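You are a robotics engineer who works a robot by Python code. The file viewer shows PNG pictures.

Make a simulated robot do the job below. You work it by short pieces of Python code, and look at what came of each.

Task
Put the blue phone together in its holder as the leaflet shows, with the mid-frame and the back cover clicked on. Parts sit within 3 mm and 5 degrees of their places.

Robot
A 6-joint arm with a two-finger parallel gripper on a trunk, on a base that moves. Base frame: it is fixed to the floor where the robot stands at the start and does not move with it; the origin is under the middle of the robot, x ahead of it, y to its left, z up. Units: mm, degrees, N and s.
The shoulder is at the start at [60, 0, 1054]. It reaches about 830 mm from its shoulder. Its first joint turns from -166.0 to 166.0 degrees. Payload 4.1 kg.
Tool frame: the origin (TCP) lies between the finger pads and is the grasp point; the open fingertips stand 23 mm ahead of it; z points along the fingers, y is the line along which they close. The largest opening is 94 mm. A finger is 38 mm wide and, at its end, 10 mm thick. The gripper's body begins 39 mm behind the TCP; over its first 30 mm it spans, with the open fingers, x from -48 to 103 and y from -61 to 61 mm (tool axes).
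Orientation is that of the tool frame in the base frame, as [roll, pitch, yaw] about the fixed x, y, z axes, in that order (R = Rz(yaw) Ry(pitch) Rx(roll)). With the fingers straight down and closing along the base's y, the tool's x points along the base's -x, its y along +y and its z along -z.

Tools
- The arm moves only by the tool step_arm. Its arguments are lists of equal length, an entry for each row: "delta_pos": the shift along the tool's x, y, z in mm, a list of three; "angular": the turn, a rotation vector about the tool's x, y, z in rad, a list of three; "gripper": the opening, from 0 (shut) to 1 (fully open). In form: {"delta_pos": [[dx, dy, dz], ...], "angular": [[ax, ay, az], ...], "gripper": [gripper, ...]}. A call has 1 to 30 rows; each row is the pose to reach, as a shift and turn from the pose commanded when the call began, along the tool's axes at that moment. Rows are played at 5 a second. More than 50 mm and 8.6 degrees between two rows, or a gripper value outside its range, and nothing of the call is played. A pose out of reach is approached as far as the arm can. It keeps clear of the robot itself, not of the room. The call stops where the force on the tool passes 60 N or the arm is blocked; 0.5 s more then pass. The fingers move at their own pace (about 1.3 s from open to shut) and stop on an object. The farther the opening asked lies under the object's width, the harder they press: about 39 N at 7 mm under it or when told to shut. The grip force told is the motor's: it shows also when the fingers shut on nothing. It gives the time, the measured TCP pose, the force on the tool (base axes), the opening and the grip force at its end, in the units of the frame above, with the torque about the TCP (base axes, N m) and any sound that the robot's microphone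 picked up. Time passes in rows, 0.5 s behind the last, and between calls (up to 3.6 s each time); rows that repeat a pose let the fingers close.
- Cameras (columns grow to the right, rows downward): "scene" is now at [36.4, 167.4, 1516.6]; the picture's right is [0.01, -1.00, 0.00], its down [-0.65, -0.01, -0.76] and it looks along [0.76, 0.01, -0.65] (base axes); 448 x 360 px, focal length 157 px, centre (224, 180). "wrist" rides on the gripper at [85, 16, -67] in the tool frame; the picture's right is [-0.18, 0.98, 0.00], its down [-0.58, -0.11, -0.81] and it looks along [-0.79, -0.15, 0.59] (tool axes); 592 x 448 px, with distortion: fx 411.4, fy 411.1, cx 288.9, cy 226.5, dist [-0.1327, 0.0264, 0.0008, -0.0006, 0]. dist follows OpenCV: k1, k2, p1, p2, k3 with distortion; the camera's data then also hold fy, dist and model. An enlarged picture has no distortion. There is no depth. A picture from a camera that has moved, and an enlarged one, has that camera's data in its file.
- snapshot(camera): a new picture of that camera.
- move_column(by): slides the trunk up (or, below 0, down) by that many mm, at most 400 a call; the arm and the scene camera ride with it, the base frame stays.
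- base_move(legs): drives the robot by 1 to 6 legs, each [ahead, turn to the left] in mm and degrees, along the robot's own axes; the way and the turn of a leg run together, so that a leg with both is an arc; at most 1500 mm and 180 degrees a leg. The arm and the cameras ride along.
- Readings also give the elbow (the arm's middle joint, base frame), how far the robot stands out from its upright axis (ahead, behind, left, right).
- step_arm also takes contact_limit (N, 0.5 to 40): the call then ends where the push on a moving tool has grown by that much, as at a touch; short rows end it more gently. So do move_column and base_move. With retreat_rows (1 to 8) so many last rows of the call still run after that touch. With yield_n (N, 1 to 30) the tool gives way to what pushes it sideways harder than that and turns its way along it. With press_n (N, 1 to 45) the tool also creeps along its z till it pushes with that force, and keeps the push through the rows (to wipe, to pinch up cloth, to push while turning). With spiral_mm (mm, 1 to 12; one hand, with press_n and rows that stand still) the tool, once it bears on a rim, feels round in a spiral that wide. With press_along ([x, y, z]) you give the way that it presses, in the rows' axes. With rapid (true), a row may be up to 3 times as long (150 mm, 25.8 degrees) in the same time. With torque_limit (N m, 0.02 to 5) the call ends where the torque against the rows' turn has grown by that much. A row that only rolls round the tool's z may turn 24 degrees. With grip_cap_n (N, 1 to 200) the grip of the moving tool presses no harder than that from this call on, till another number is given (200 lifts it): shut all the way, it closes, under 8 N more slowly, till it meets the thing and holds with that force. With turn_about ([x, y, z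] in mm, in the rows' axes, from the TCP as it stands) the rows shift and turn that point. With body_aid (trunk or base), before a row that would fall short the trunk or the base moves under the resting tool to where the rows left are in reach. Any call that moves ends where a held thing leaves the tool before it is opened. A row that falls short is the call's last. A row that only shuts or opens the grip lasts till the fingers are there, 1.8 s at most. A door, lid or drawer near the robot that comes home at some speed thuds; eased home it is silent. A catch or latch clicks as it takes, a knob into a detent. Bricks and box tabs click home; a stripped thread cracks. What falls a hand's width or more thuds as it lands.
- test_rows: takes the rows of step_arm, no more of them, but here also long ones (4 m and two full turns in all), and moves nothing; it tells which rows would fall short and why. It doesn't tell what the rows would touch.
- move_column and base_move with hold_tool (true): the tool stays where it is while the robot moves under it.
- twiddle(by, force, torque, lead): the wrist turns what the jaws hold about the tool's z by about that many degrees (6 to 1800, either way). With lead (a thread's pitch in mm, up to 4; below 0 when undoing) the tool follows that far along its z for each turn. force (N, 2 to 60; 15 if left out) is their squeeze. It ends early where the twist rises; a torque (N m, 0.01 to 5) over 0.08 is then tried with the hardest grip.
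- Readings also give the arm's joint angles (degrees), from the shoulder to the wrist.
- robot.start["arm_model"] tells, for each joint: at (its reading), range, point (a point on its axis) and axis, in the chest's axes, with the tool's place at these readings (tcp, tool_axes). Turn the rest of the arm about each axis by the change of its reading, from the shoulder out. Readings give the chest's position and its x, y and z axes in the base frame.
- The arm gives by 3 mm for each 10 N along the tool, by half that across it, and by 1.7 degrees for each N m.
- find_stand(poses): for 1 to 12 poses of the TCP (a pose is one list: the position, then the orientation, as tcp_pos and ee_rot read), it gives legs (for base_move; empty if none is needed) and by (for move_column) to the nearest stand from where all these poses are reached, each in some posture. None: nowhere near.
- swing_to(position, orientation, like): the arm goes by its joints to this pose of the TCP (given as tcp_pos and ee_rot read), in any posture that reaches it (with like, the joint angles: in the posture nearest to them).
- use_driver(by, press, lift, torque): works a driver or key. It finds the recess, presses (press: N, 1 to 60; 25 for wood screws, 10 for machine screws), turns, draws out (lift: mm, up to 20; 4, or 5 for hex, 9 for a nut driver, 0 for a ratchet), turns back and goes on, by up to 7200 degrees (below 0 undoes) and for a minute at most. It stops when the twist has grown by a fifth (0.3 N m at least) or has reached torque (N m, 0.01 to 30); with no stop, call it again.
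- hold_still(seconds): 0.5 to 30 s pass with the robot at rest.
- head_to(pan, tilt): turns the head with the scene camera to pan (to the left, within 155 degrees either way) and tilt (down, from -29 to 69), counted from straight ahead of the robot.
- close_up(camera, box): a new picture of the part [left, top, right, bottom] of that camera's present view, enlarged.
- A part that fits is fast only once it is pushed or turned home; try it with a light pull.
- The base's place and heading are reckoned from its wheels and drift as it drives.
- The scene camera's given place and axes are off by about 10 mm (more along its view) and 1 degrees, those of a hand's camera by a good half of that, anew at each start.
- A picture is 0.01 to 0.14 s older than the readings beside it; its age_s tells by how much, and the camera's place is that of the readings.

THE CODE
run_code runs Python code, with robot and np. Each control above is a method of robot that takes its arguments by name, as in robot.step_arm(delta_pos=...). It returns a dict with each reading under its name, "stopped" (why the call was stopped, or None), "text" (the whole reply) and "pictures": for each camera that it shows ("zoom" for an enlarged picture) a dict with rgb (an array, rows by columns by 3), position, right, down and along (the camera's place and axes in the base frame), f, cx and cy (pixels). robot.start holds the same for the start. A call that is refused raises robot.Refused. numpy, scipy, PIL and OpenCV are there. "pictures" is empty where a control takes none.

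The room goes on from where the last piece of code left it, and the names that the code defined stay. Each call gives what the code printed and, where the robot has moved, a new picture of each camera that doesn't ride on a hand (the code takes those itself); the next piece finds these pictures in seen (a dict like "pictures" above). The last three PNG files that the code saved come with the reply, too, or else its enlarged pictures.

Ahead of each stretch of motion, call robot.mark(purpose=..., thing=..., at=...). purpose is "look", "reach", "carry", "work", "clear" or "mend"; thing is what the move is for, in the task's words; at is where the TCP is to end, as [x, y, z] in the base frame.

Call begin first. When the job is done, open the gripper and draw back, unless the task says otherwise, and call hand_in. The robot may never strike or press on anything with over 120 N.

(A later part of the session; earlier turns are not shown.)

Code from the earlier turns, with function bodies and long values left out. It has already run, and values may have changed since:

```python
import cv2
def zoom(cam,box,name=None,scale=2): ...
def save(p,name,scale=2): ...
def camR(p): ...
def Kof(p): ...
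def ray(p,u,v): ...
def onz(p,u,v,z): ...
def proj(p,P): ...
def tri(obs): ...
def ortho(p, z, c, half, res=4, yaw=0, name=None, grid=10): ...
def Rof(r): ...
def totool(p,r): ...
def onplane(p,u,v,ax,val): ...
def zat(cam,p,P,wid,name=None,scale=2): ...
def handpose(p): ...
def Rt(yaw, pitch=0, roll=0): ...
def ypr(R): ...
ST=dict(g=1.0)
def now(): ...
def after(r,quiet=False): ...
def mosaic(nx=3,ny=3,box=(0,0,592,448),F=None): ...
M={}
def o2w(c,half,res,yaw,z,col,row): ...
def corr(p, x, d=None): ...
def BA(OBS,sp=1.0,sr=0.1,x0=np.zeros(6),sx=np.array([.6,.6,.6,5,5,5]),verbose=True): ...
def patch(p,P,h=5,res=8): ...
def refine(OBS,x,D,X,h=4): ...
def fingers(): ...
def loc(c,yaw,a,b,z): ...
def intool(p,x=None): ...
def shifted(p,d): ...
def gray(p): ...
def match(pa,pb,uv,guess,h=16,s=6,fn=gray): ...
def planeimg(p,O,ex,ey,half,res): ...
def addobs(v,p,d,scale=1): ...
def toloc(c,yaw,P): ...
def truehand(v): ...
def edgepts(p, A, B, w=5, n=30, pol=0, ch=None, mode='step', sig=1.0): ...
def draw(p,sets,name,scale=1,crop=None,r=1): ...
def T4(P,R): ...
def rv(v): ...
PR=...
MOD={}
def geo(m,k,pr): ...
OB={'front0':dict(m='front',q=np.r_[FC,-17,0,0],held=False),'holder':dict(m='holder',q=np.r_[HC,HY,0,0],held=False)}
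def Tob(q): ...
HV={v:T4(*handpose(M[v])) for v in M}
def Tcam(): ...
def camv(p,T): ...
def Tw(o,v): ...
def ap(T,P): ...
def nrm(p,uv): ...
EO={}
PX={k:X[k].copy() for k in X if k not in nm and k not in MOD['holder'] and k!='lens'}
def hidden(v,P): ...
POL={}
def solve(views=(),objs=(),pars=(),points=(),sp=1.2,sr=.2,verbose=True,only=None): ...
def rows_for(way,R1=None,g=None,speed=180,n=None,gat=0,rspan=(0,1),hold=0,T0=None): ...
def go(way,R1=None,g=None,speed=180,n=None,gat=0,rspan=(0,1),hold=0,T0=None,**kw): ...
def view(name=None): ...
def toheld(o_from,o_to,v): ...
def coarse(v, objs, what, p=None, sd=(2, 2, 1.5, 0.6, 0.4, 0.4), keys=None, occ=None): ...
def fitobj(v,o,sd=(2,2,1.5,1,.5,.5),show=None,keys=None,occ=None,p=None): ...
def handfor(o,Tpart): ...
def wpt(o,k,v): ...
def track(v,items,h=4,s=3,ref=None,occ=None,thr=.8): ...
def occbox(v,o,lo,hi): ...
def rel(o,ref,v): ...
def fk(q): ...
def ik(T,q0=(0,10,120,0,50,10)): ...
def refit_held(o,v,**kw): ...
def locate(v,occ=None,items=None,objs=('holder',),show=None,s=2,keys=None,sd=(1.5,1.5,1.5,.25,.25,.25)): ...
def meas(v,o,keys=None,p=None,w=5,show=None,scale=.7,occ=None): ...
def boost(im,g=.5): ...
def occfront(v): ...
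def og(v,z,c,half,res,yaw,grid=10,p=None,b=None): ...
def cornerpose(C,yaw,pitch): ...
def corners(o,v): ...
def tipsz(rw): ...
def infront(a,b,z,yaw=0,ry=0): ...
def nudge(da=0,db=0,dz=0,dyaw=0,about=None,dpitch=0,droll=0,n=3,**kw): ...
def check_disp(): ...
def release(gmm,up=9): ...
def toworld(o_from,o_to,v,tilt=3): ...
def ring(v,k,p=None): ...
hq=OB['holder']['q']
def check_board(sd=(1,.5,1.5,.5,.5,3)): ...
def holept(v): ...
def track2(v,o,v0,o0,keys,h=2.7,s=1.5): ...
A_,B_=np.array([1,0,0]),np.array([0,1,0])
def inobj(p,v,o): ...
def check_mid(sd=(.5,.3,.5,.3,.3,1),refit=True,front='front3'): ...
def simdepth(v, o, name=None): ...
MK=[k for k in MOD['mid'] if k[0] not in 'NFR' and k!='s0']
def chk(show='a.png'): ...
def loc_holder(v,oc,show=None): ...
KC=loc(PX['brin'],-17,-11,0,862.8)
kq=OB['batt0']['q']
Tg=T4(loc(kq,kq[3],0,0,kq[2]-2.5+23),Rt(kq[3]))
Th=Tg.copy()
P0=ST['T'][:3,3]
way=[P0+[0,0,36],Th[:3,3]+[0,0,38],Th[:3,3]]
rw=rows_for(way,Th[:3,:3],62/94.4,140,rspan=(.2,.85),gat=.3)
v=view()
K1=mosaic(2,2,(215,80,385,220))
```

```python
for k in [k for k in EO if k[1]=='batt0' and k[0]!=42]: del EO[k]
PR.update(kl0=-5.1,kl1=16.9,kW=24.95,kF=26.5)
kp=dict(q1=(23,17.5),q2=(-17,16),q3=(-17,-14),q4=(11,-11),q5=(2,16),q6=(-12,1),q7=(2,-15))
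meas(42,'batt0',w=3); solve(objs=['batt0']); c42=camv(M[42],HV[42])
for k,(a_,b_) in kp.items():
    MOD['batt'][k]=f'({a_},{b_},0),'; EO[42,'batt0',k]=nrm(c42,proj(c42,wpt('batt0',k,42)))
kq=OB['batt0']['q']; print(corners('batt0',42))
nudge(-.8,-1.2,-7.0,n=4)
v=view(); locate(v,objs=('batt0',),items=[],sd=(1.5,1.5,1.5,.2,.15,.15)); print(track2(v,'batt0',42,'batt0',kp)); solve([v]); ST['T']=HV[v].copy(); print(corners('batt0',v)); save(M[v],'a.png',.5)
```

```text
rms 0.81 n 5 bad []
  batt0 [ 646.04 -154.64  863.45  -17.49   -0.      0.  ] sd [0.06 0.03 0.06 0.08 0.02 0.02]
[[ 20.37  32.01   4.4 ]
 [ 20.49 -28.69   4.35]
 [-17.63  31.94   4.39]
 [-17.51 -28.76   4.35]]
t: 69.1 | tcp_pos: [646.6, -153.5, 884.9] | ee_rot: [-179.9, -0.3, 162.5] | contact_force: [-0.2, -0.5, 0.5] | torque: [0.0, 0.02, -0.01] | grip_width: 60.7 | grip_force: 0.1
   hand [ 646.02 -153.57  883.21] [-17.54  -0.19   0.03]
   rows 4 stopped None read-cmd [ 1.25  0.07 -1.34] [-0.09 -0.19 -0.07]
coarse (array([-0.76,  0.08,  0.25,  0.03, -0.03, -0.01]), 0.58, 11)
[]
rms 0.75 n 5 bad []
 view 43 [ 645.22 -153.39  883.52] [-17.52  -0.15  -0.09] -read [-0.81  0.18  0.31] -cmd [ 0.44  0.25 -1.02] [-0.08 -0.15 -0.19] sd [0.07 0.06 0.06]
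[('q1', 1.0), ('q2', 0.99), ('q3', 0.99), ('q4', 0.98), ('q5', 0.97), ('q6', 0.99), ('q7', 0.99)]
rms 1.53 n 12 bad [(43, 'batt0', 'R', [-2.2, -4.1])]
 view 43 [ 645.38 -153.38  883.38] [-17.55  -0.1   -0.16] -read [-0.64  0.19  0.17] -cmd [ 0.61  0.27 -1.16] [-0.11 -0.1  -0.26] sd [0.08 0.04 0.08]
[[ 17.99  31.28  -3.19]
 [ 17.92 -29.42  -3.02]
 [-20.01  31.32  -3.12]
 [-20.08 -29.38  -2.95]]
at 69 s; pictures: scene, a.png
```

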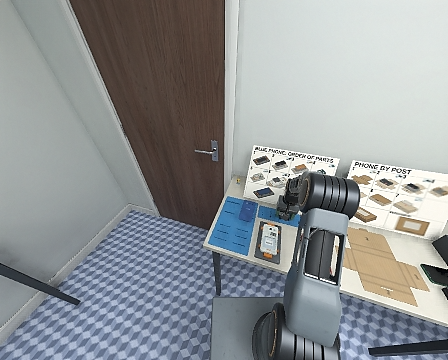

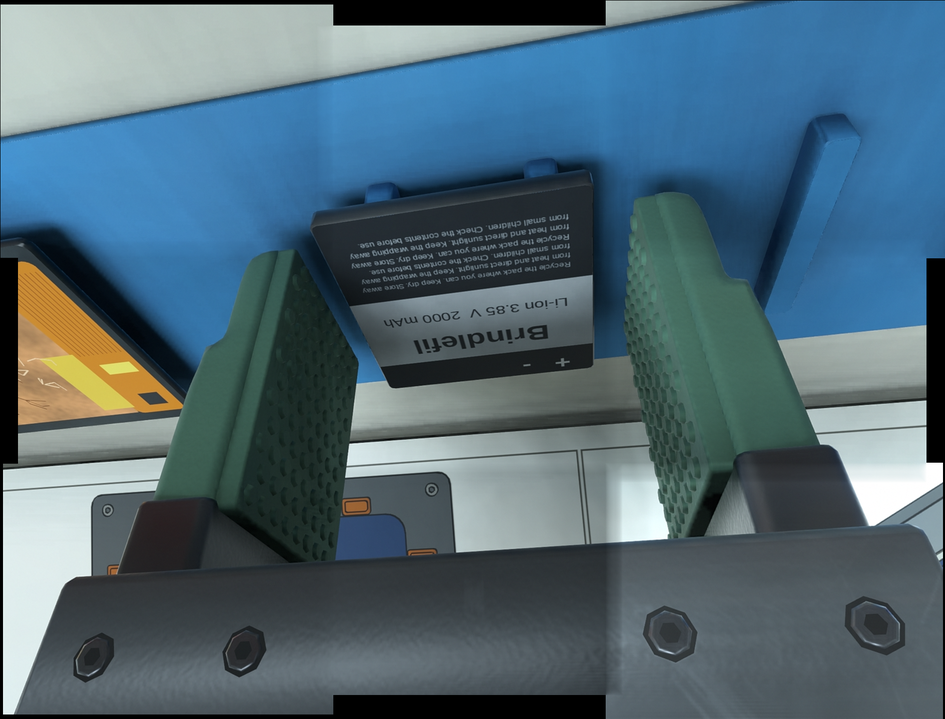

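```python
nudge(0.2,-.3,.55,n=2,hold=2,g=47.2/94.4,gat=.6,grip_cap_n=16)
def fit_batt(v,o,sd=(1.5,1,1.5,.5,.5,.5),show=None,keys=('l0','l1','F')):
    for k in [k for k in EO if k[1]==o]: del EO[k]
    print(coarse(v,[o],o,sd=sd)); print(track2(v,o,42,'batt0',kp,s=2.5)); solve(objs=[o],verbose=False)
    meas(v,o,list(keys),w=3,show=show); track2(v,o,42,'batt0',kp,s=1); solve(objs=[o])
v=view(); toheld('batt0','batt1',v); OB['batt1']['tilt']=1000; OB['batt1']['q'][1]=0
fit_batt(v,'batt1',show='a.png'); print(corners('batt1',v))
```

```text
t: 70.8 | tcp_pos: [646.7, -154.4, 885.0] | ee_rot: [-179.9, -0.2, 162.5] | contact_force: [-1.2, 0.3, 0.0] | mean force: [-0.3, 0.49, 0.44] | torque: [0.01, 0.02, -0.02] | grip_width: 49.4 | grip_force: 14.1
   hand [ 646.75 -154.86  885.2 ] [-17.52  -0.15  -0.06]
   rows 4 stopped None read-cmd [ 1.88 -0.86  0.1 ] [-0.07 -0.15 -0.16]
(array([ 0.67, -0.05,  0.46, -0.05,  0.03,  0.1 ]), 0.61, 9)
[('q1', 1.0), ('q2', 0.99), ('q3', 0.98), ('q4', 0.98), ('q5', 0.96), ('q6', 0.98), ('q7', 0.98)]
rms 0.4 n 10 bad []
  batt1 [ -0.41   0.12 -20.93  -0.12  -0.02   0.1 ] sd [0.09 0.02 0.09 0.06 0.08 0.07]
[[ 19.36  24.62  -2.02]
 [ 19.46 -24.78  -2.04]
 [-18.64  24.54  -2.09]
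 [-18.54 -24.86  -2.11]]
at 71 s; pictures: scene, a.png
```

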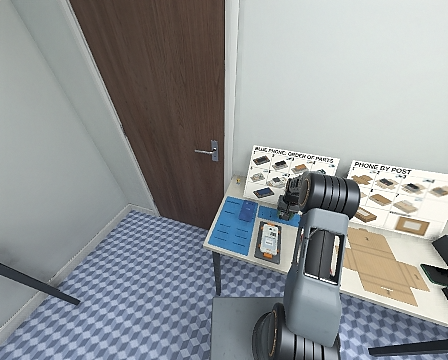

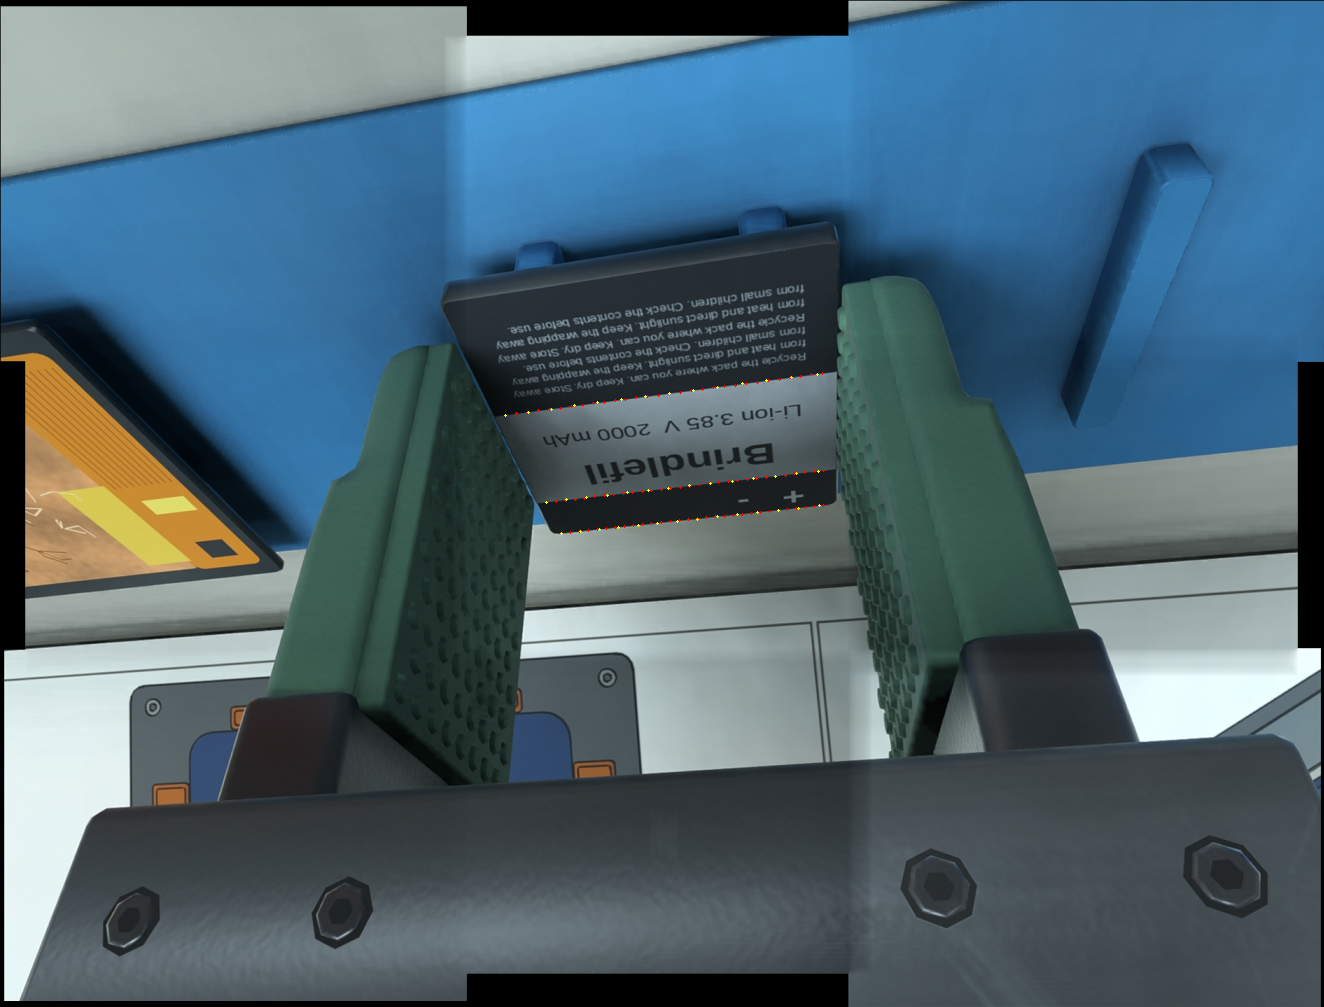

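```python
def inmid(a,b,z): return Tob(np.r_[OB['mid2']['q'][:4],0,0])@Tob(np.array([a,b,z,0,0,0]))
Tt=handfor('batt1',inmid(-22.35,0,11)); P0=ST['T'][:3,3]
robot.mark(purpose='carry',thing='battery into its bay',at=handfor('batt1',inmid(-22.35,0,2))[:3,3].tolist())
way=[P0+[0,0,52],Tt[:3,3]+[0,0,24],Tt[:3,3]]
go(way,Tt[:3,:3],speed=115,rspan=(.2,.8))
def chkb(sd=(.5,.3,.5,.3,.3,.5)):
    v=view(); fit_batt(v,'batt1',sd=sd,keys=('l0','l1'))
    o1=occbox(v,'batt1',(-27.5,-25.8,-4.5),(27.2,25.8,.2)); o2=occbox(v,'mid2',(-69.5,-34.5,-9),(69.5,34.5,-1))
    locate(v,lambda P:o1(P)|o2(P),objs=('mid2','holder'),keys={'mid2':MK+['N'],'holder':['pLn','pRn','pLf','pRf','gFL','gFR','pF2','gF']},show='a.png',items=[])
    e=rel('batt1','mid2',v)+[22.35,0,0,0,0,0]; print(e,corners('mid2',v)[:,2]); return v,e
v,e=chkb((1,.5,1,.5,.5,1))
```

```text
t: 74.5 | tcp_pos: [488.7, -38.2, 909.9] | ee_rot: [179.6, -0.3, 162.5] | contact_force: [-0.5, 0.4, -0.2] | torque: [-0.03, 0.02, 0.0] | grip_width: 49.4 | grip_force: 14.0
   hand [487.75 -39.61 908.39] [-17.57  -0.15   0.32]
   rows 16 stopped None read-cmd [-0.39  0.11 -0.37] [ 0.22 -0.4   0.14]
(array([-0.01,  0.01, -0.02, -0.01,  0.  ,  0.02]), 0.61, 9)
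[('q1', 0.99), ('q2', 0.99), ('q3', 0.98), ('q4', 0.98), ('q5', 0.98), ('q6', 0.98), ('q7', 0.97)]
rms 0.32 n 9 bad []
  batt1 [ -0.4    0.12 -20.94  -0.13  -0.04   0.04] sd [0.09 0.02 0.09 0.06 0.08 0.08]
coarse (array([ 0.05, -0.55,  0.89,  0.03, -0.02,  0.07]), 0.56, 24)
[]
rms 1.16 n 24 bad [(45, 'mid2', 'N', [4.2, 4.9])]
 view 45 [487.87 -40.16 909.27] [-17.53  -0.23   0.28] -read [ 0.12 -0.56  0.88] -cmd [-0.26 -0.45  0.51] [ 0.26 -0.48  0.1 ] sd [0.03 0.03 0.03]
[-2.43 -0.48 11.08  0.32  0.25  0.19] [9.1  8.84 9.2  8.94]
at 74 s; pictures: scene, a.png
```

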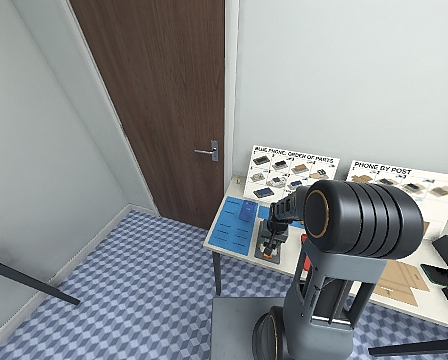

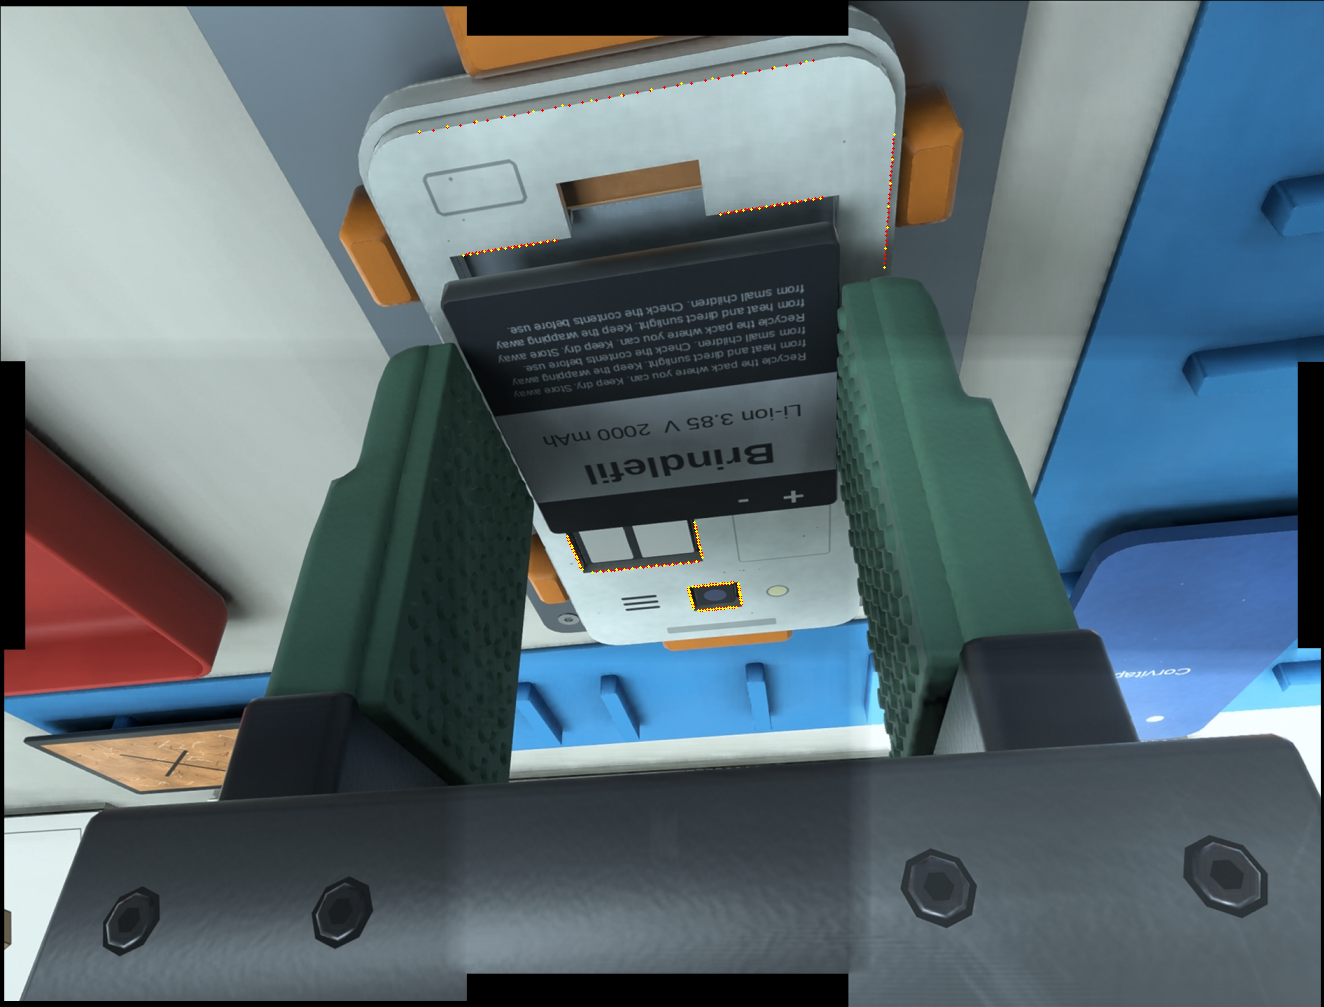

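```python
SC=.994
for k in('kl0','kl1','kW','kF'): PR[k]*=SC
for k,(a_,b_) in kp.items(): MOD['batt'][k]=f'({a_*SC},{b_*SC},0),'
solve(objs=['batt0'],only=[42],verbose=False); solve(objs=['batt1'],verbose=False)
e=rel('batt1','mid2',v)+[22.35,0,0,0,0,0]; print(e)
nudge(-e[0]*.85,-e[1]*.8,5.4-e[2],-e[3],about=Tw('batt1',v)[:3,3],dpitch=e[5]*.7,droll=-e[4]*.7,n=4)
v,e=chkb()
```

```text
[-2.97 -0.41 11.57  0.32  0.25  0.19]
t: 75.5 | tcp_pos: [491.2, -39.8, 902.2] | ee_rot: [-179.8, 0.0, 162.1] | contact_force: [0.5, 0.1, 0.3] | torque: [0.01, 0.0, 0.01] | grip_width: 49.4 | grip_force: 14.1
   hand [489.64 -41.22 902.02] [-18.03  -0.    -0.09]
   rows 4 stopped None read-cmd [-1.01 -1.07 -0.59] [ 0.08 -0.38 -0.09]
(array([-0.06,  0.02,  0.38, -0.04,  0.07, -0.58]), 0.59, 9)
[('q1', 0.99), ('q2', 0.98), ('q3', 0.98), ('q4', 0.98), ('q5', 0.98), ('q6', 0.99), ('q7', 0.98)]
rms 0.33 n 9 bad []
  batt1 [ -0.95   0.2  -20.17  -0.13   0.04  -0.87] sd [0.09 0.02 0.09 0.07 0.08 0.08]
coarse (array([ 0.72,  0.63, -0.12,  0.06, -0.05,  0.06]), 0.57, 23)
[]
rms 0.52 n 22 bad []
 view 46 [490.39 -40.54 901.87] [-17.99  -0.05  -0.21] -read [ 0.75  0.67 -0.15] -cmd [-0.26 -0.39 -0.74] [ 0.12 -0.43 -0.22] sd [0.02 0.02 0.03]
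[-0.39 -0.16  4.46 -0.13 -0.16 -0.9 ] [1.55 1.73 1.53 1.71]
at 76 s; pictures: scene, a.png
```

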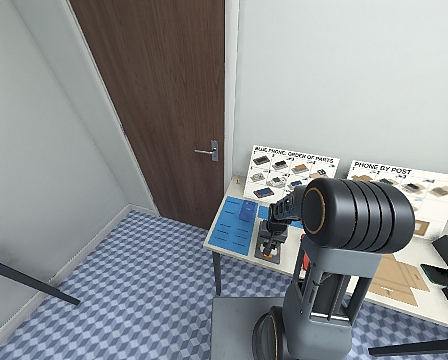

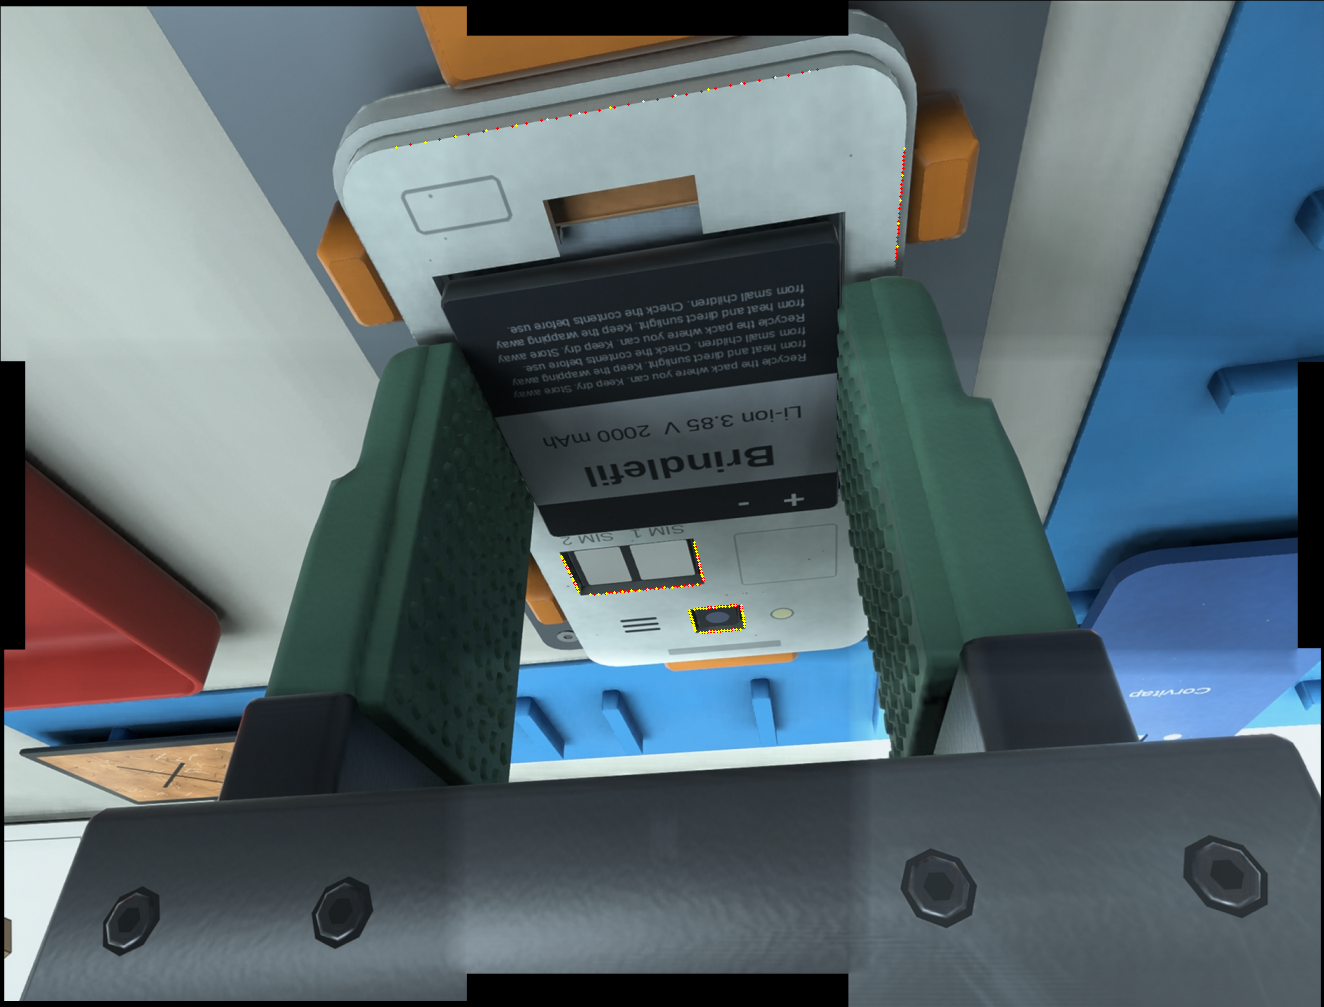

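```python
za=zoom('wrist',[180,100,270,160]); zb=zoom('wrist',[310,80,400,140])
save(boost(za['rgb'],.55),'a.png',2); save(boost(zb['rgb'],.55),'b.png',2)
save(og(v,OB['mid2']['q'][2],inmid(-48,0,0)[:3,3],(8,32),18,hq[3],1,p=mosaic(3,1,(180,80,400,150)),b=.55),'c.png',1)
```

```text
at 76 s; pictures: a.png, b.png, c.png
```

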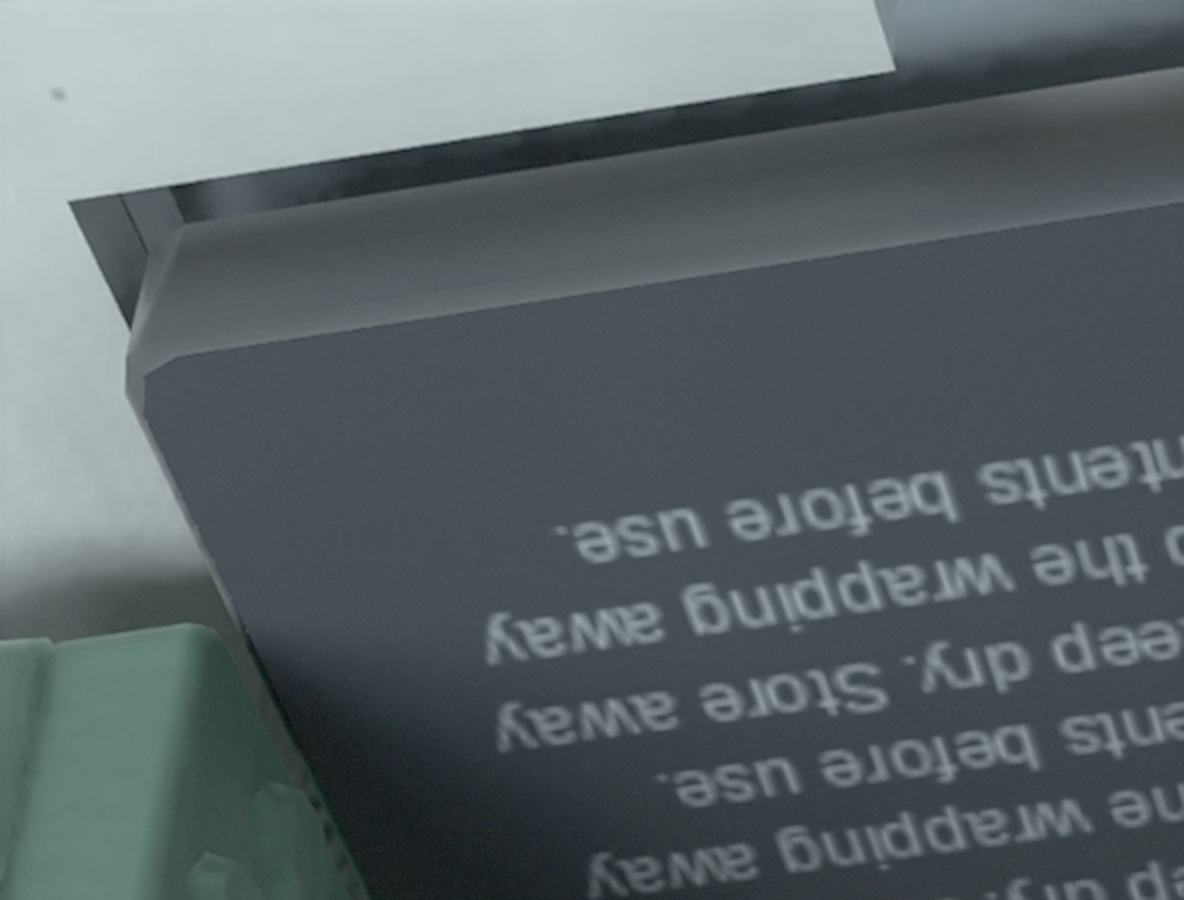

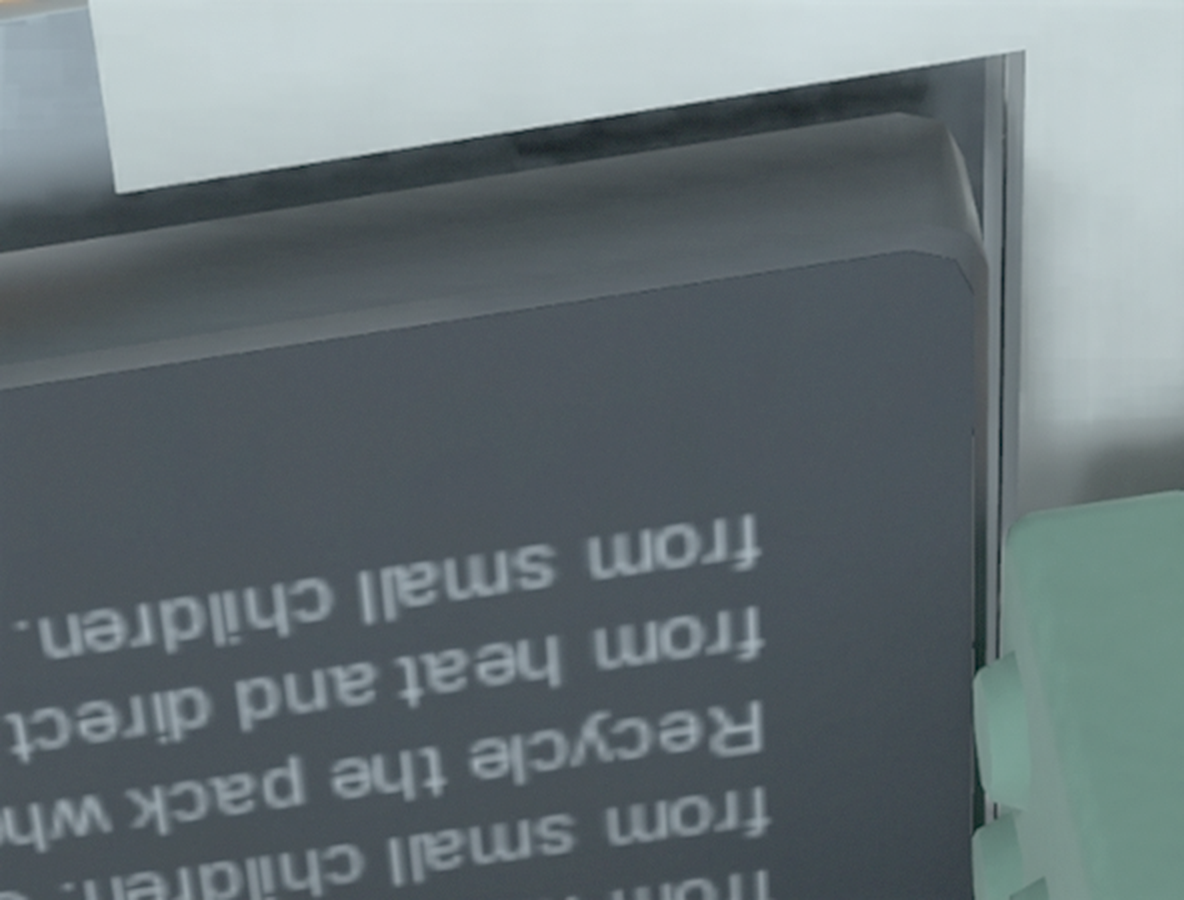

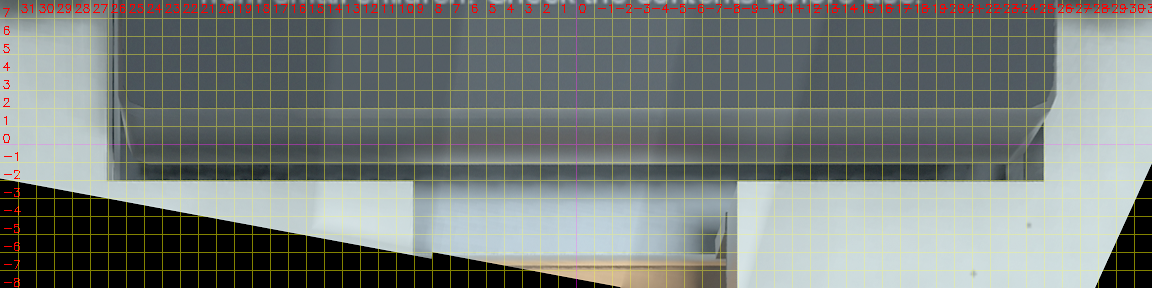

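```python
PR['ksc']=SC
for k,(a_,b_) in kp.items(): MOD['batt'][k]=f'({a_}*ksc,{b_}*ksc,0),'
OB['battX']=dict(m='batt',held=False,q=np.array([646.32,-154.76,863.21,-17.4,0,0]))
def track3(v,o,v0,o0,keys,h=5,s=1.2,bl=(4,2.5)):
    c=camv(M[v],HV[v]);c0=camv(M[v0],HV[v0]);T=Tw(o,v);T0=Tw(o0,v0);out=[]
    for k in keys:
        P=wpt(o,k,v);P0=wpt(o0,k,v0)
        hp=lambda im:im-cv2.GaussianBlur(im,(0,0),20)
        A=hp(cv2.GaussianBlur(planeimg(c0,P0,T0[:3,0],T0[:3,1],(h,h),10).astype(np.float32).mean(2),(0,0),sigmaX=bl[0],sigmaY=bl[1])); I=hp(cv2.GaussianBlur(planeimg(c,P,T[:3,0],T[:3,1],(h+s,h+s),10).astype(np.float32).mean(2),(0,0),1.5))
        if k=='q1': A=A[:,25:-25]; I=I[:,25:-25]
        m=cv2.matchTemplate(I,A,cv2.TM_CCOEFF_NORMED); i,j=np.unravel_index(m.argmax(),m.shape); mid=(m.shape[0]-1)/2
        if m.max()<.65 or min(i,j)==0 or max(i,j)==m.shape[0]-1: out.append((k,'poor')); continue
        di=.5*(m[i-1,j]-m[i+1,j])/(m[i-1,j]-2*m[i,j]+m[i+1,j]); dj=.5*(m[i,j-1]-m[i,j+1])/(m[i,j-1]-2*m[i,j]+m[i,j+1])
        EO[v,o,k]=nrm(c,proj(c,P+T[:3,0]*(j+dj-mid)/10+T[:3,1]*(i+di-mid)/10)); out.append((k,round(float(m.max()),2)))
    return out
for vv in(1,2,7,8): print(track3(vv,'battX',42,'batt0',kp))
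solve(objs=['battX'],pars=['ksc'],only=[1,2,7,8]); print(PR['ksc']); KS=PR['ksc']; PR['ksc']=SC
```

```text
[('q1', 0.96), ('q2', 0.92), ('q3', 0.93), ('q4', 0.96), ('q5', 0.84), ('q6', 0.93), ('q7', 0.9)]
[('q1', 0.97), ('q2', 0.93), ('q3', 0.93), ('q4', 0.94), ('q5', 0.85), ('q6', 0.94), ('q7', 0.9)]
[('q1', 0.97), ('q2', 0.94), ('q3', 0.95), ('q4', 0.96), ('q5', 0.86), ('q6', 0.95), ('q7', 0.91)]
[('q1', 0.97), ('q2', 0.94), ('q3', 0.95), ('q4', 0.96), ('q5', 0.86), ('q6', 0.96), ('q7', 0.91)]
rms 0.43 n 28 bad []
  battX [ 646.3  -154.88  863.24  -17.56   -0.      0.  ] sd [0.08 0.05 0.05 0.09 0.02 0.02]
  {'ksc': 1.0}
1.0049280643664327
at 76 s; pictures: none, as the robot has not moved
```

```python
for k in('kl0','kl1','kW','kF'): PR[k]*=1.004/SC
PR['ksc']=SC=1.004
solve(objs=['batt0'],only=[42],verbose=False); solve(objs=['batt1'],verbose=False)
print(rel('batt1','mid2',v)+[22.35,0,0,0,0,0],corners('batt1',v)[:,2])
nudge(-.6,.15,-.2,0,n=2)
v,e=chkb()
```

```text
[ 0.5  -0.29  3.64 -0.13 -0.16 -0.9 ] [-2.32 -2.29 -1.74 -1.71]
t: 76.0 | tcp_pos: [491.1, -39.8, 902.2] | ee_rot: [-179.8, 0.0, 162.1] | contact_force: [0.5, 0.8, -0.3] | torque: [-0.02, 0.0, 0.04] | grip_width: 49.4 | grip_force: 14.1
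   hand [489.63 -41.26 902.03] [-18.04   0.    -0.1 ]
   rows 2 stopped None read-cmd [-0.5  -1.44 -0.38] [ 0.07 -0.38 -0.11]
(array([ 0.02,  0.01,  0.03,  0.  , -0.  ,  0.  ]), 0.61, 9)
[('q1', 1.0), ('q2', 0.99), ('q3', 0.98), ('q4', 0.98), ('q5', 0.98), ('q6', 0.99), ('q7', 0.98)]
rms 0.32 n 9 bad []
  batt1 [ -0.06   0.07 -20.97  -0.13   0.03  -0.94] sd [0.09 0.02 0.09 0.07 0.08 0.08]
coarse (array([ 0.73,  0.63, -0.16,  0.04, -0.07,  0.11]), 0.57, 25)
[]
rms 0.9 n 24 bad [(47, 'mid2', 'N', [2.8, 3.9])]
 view 47 [490.41 -40.62 901.85] [-18.01  -0.08  -0.21] -read [ 0.78  0.64 -0.18] -cmd [ 0.28 -0.8  -0.56] [ 0.1  -0.46 -0.21] sd [0.03 0.02 0.03]
[ 0.53 -0.35  3.64 -0.15 -0.16 -0.95] [1.52 1.69 1.52 1.69]
at 76 s; pictures: scene, a.png
```

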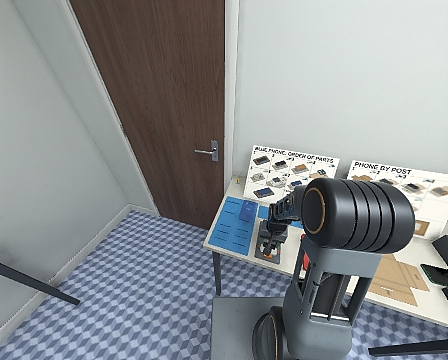

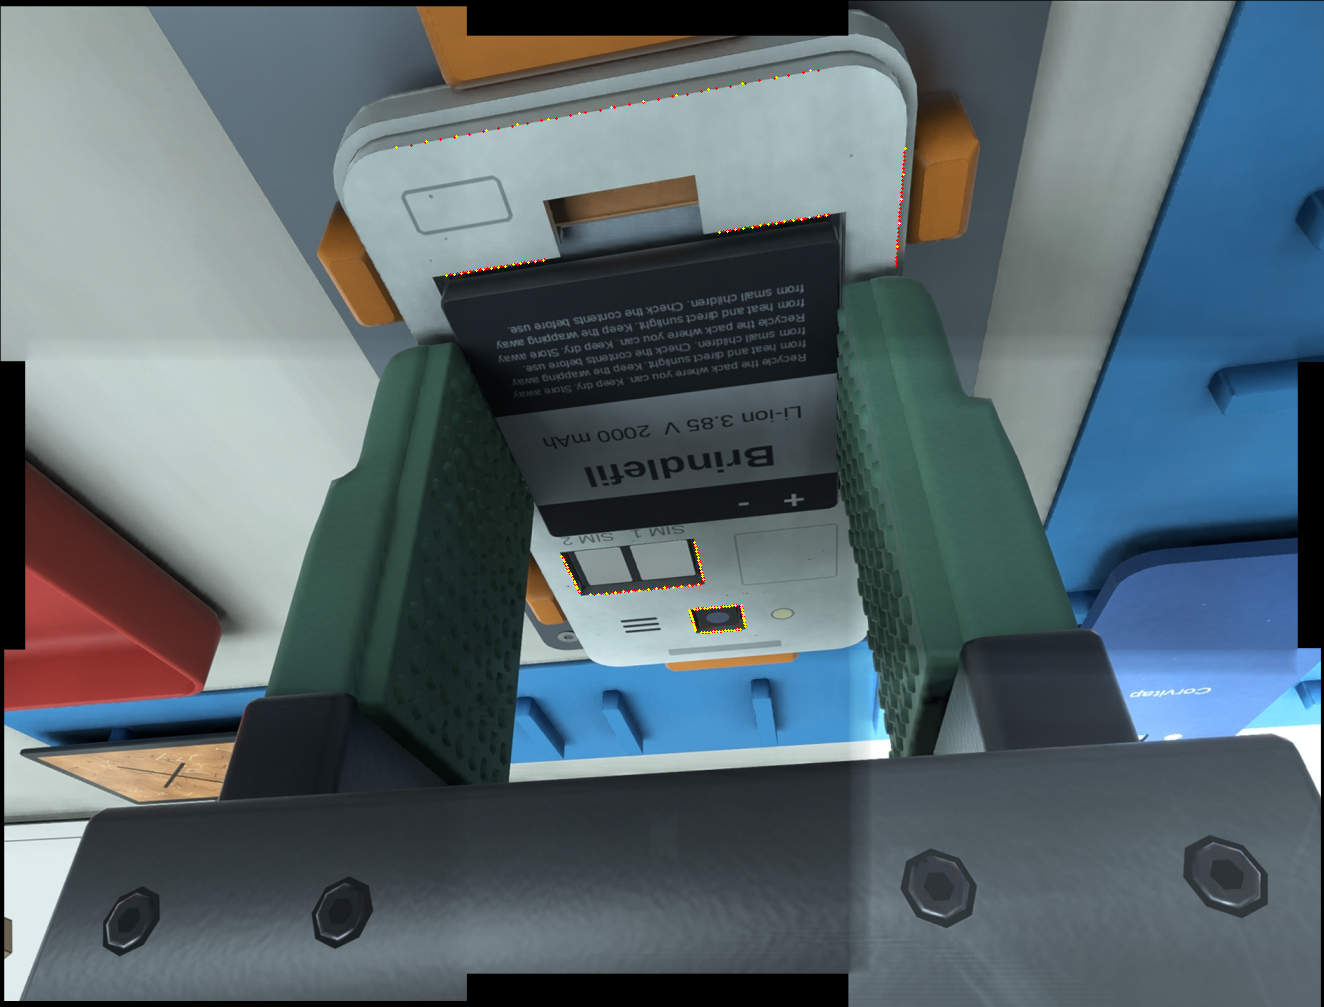

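```python
nudge(-.55,.15,-.4,0,n=2,hold=1)
v,e=chkb()
```

```text
t: 76.9 | tcp_pos: [491.9, -40.7, 903.8] | ee_rot: [-179.8, 0.0, 162.1] | contact_force: [-0.3, 0.2, -0.9] | torque: [0.0, 0.01, -0.01] | grip_width: 49.4 | grip_force: 14.3
   hand [489.8  -39.48 902.31] [-18.05  -0.02  -0.12]
   rows 3 stopped None read-cmd [0.14 0.02 0.31] [ 0.06 -0.4  -0.12]
(array([-0.  ,  0.  , -0.03,  0.  ,  0.  ,  0.03]), 0.61, 9)
[('q1', 1.0), ('q2', 0.99), ('q3', 0.99), ('q4', 0.98), ('q5', 0.99), ('q6', 0.98), ('q7', 0.99)]
rms 0.33 n 9 bad []
  batt1 [ -0.05   0.07 -20.97  -0.13   0.03  -0.94] sd [0.09 0.02 0.09 0.07 0.08 0.08]
coarse (array([ 0.05, -0.22, -0.06,  0.04, -0.07,  0.01]), 0.57, 22)
[]
rms 0.51 n 22 bad []
 view 48 [489.84 -39.67 902.3 ] [-18.02  -0.03  -0.23] -read [ 0.04 -0.18 -0.01] -cmd [ 0.18 -0.16  0.3 ] [ 0.09 -0.41 -0.23] sd [0.02 0.02 0.03]
[-0.29  0.37  4.09 -0.17 -0.18 -0.99] [1.98 2.16 1.95 2.13]
at 77 s; pictures: scene, a.png
```

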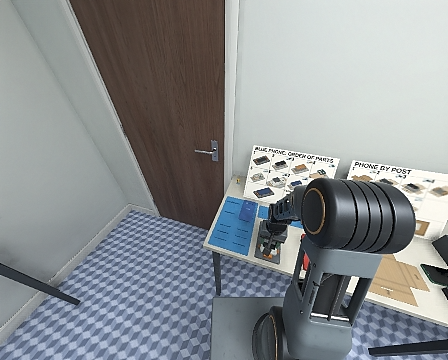

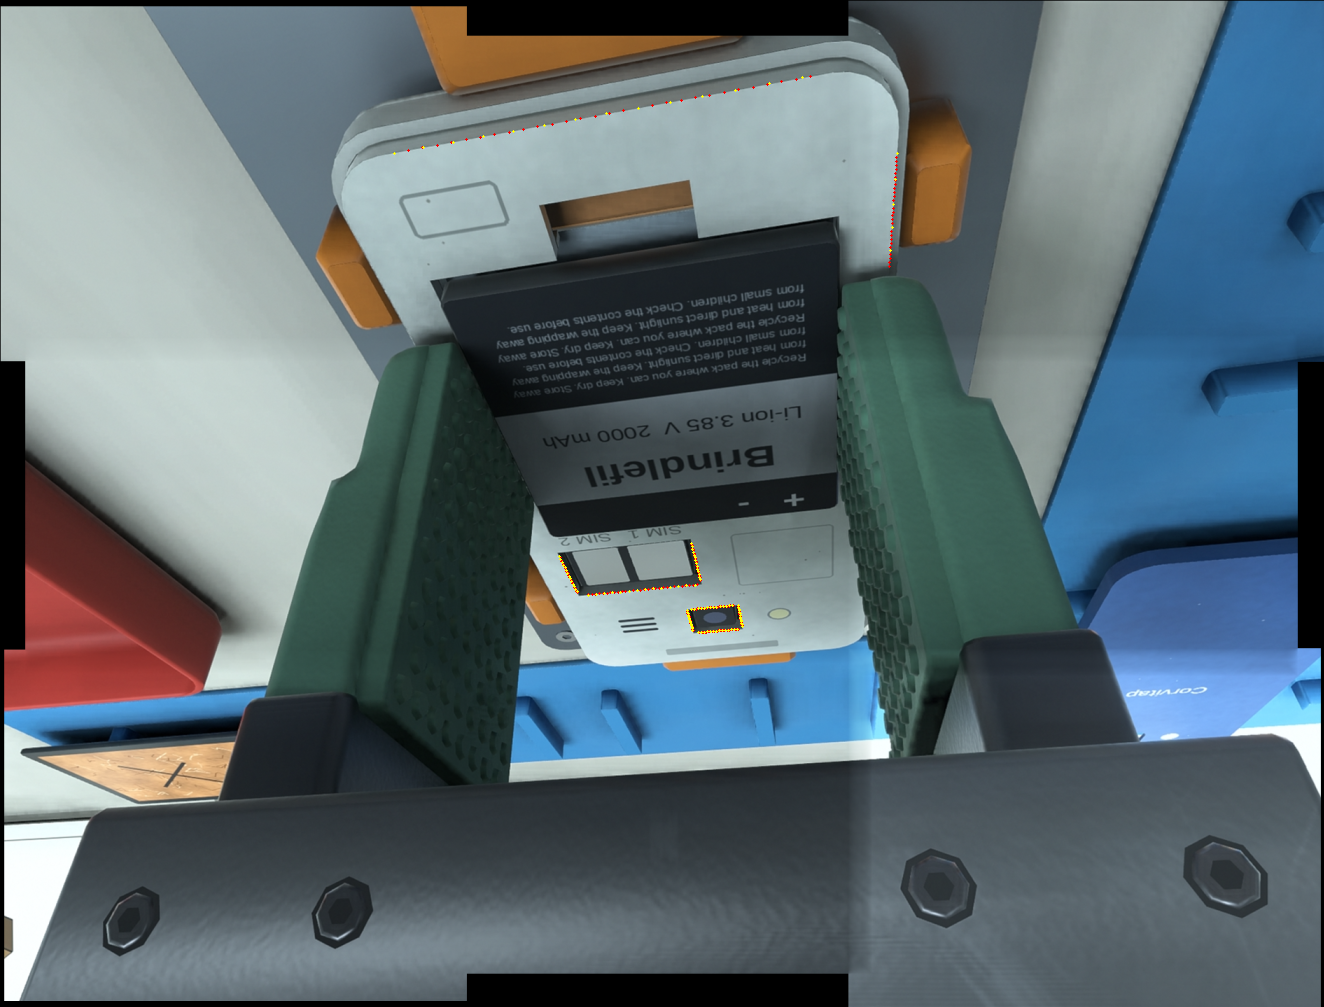

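```python
nudge(0,-.1,-1.9,0,n=3)
v,e=chkb((.5,.3,1,.3,.7,1.2))
```

```text
t: 77.9 | tcp_pos: [491.3, -40.8, 901.3] | ee_rot: [-179.8, -0.1, 162.1] | contact_force: [0.4, -0.6, -0.5] | torque: [0.0, 0.03, 0.03] | grip_width: 49.4 | grip_force: 13.9
   hand [489.13 -40.55 900.16] [-18.01  -0.03  -0.06]
   rows 3 stopped None read-cmd [-0.51 -0.95  0.06] [ 0.1  -0.41 -0.06]
(array([-0.07,  0.01, -0.27,  0.01, -0.06, -0.24]), 0.61, 9)
[('q1', 1.0), ('q2', 1.0), ('q3', 0.98), ('q4', 0.97), ('q5', 0.98), ('q6', 0.96), ('q7', 0.98)]
rms 0.32 n 9 bad []
  batt1 [ -0.39   0.07 -21.02  -0.13  -0.05  -1.17] sd [0.09 0.02 0.09 0.07 0.08 0.08]
coarse (array([ 1.38, -0.12,  0.39, -0.03, -0.12,  0.08]), 0.57, 23)
[]
rms 0.98 n 24 bad [(49, 'mid2', 'N', [3.1, 4.2])]
 view 49 [490.55 -40.65 900.61] [-18.02  -0.12  -0.22] -read [ 1.42 -0.1   0.44] -cmd [ 0.91 -1.05  0.51] [ 0.09 -0.5  -0.22] sd [0.03 0.02 0.03]
[ 0.33 -0.35  2.34 -0.18 -0.25 -1.13] [0.26 0.44 0.29 0.47]
at 78 s; pictures: scene, a.png
```

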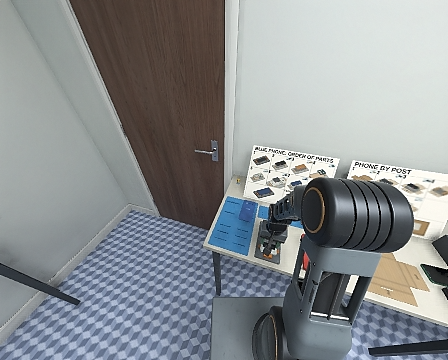

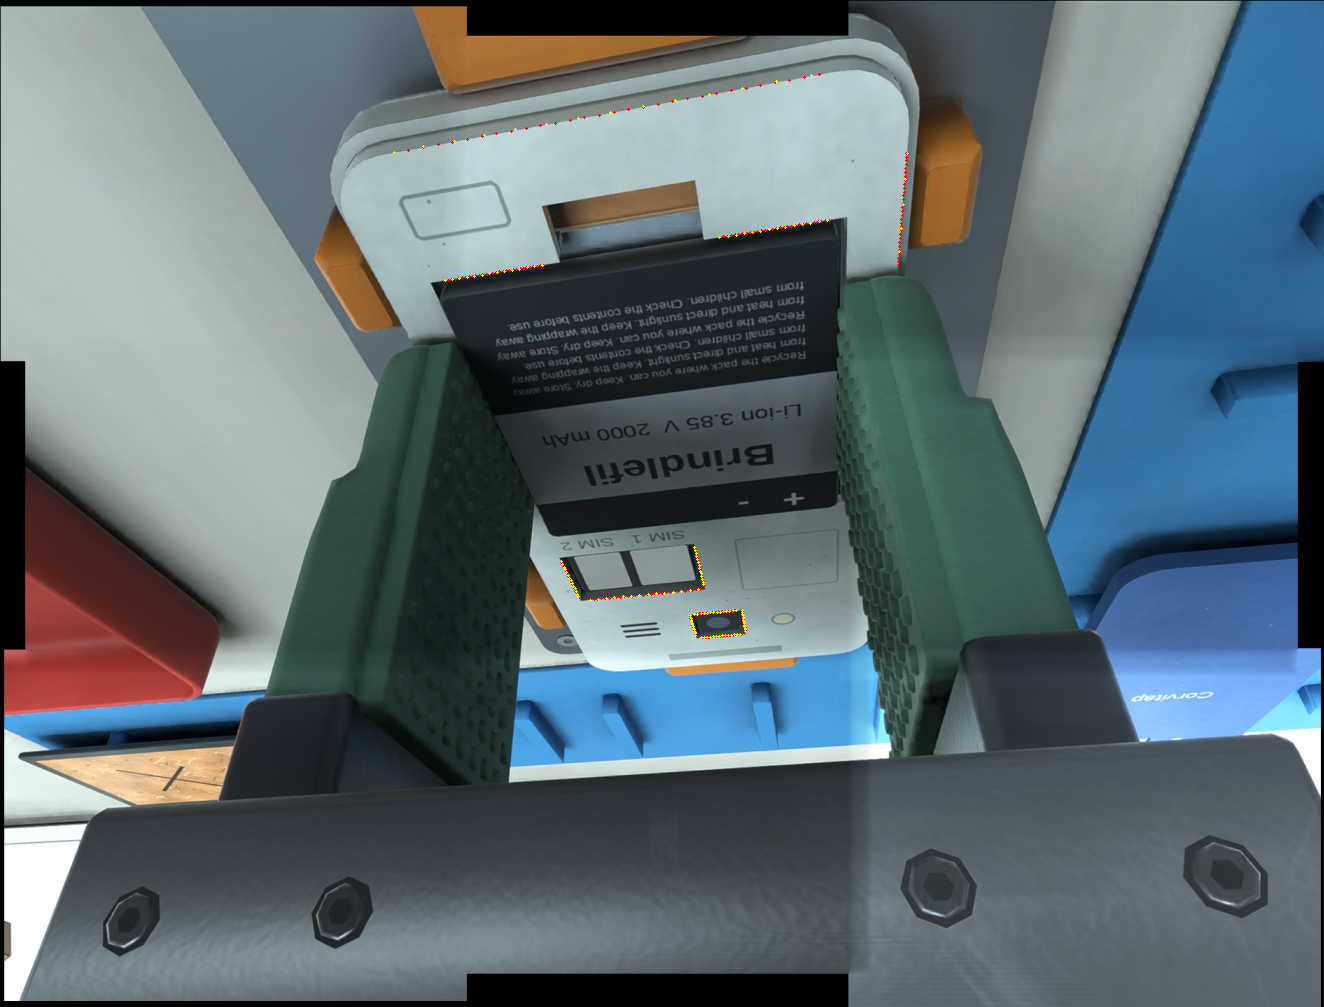

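```python
robot.mark(purpose='clear',thing='battery',at=ST['T'][:3,3].tolist())
go([ST['T'][:3,3]],None,g=61/94.4,n=1)
v=view(); o2=occbox(v,'mid2',(-69.5,-34.5,-9),(69.5,34.5,-1))
locate(v,o2,objs=('mid2','holder'),keys={'mid2':[k for k in MK if k[0]!='b']+['N','b0a','b0b'],'holder':['pLn','pRn','pLf','pRf','gFL','gFR','pF2','gF']},items=[])
OB['batt2']=dict(m='batt',held=False,tilt=5,q=np.r_[inmid(-22.3,-.2,-.6)[:3,3],hq[3],0,0])
fit_batt(v,'batt2',sd=(.5,.5,1,.5,.7,1.2),show='a.png',keys=('l0','l1')); print(rel('batt2','mid2',v))
z=zoom('wrist',[200,80,400,260]); save(boost(z['rgb'],.7),'b.png',2)
```

```text
t: 78.7 | tcp_pos: [491.1, -40.7, 901.2] | ee_rot: [-179.8, 0.0, 162.1] | contact_force: [0.6, -0.2, 0.1] | mean force: [-0.23, -0.15, -0.44] | torque: [0.01, 0.03, -0.03] | grip_width: 60.6 | grip_force: 0.0
   hand [488.96 -40.45 900.1 ] [-18.    -0.01  -0.05]
   rows 1 stopped None read-cmd [-0.68 -0.85  0.  ] [ 0.11 -0.39 -0.06]
coarse (array([ 1.25, -0.13,  0.49,  0.03, -0.09,  0.09]), 0.57, 30)
[]
rms 1.07 n 18 bad [(50, 'mid2', 'N', [2.9, 3.5])]
 view 50 [490.26 -40.57 900.57] [-18.    -0.08  -0.2 ] -read [ 1.29 -0.13  0.47] -cmd [ 0.62 -0.97  0.47] [ 0.11 -0.46 -0.2 ] sd [0.03 0.02 0.03]
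(array([ 0.38, -0.22, -0.08,  0.03, -0.07, -1.73]), 0.43, 11)
[('q1', 0.99), ('q2', 0.99), ('q3', 0.98), ('q4', 0.97), ('q5', 0.96), ('q6', 0.99), ('q7', 0.98)]
rms 0.29 n 9 bad []
  batt2 [490.01 -40.5  876.65 -18.12  -0.15   0.28] sd [0.09 0.04 0.09 0.06 0.09 0.08]
[-22.15  -0.36  -0.59  -0.14  -0.14   0.2 ]
at 79 s; pictures: scene, a.png, b.png
```

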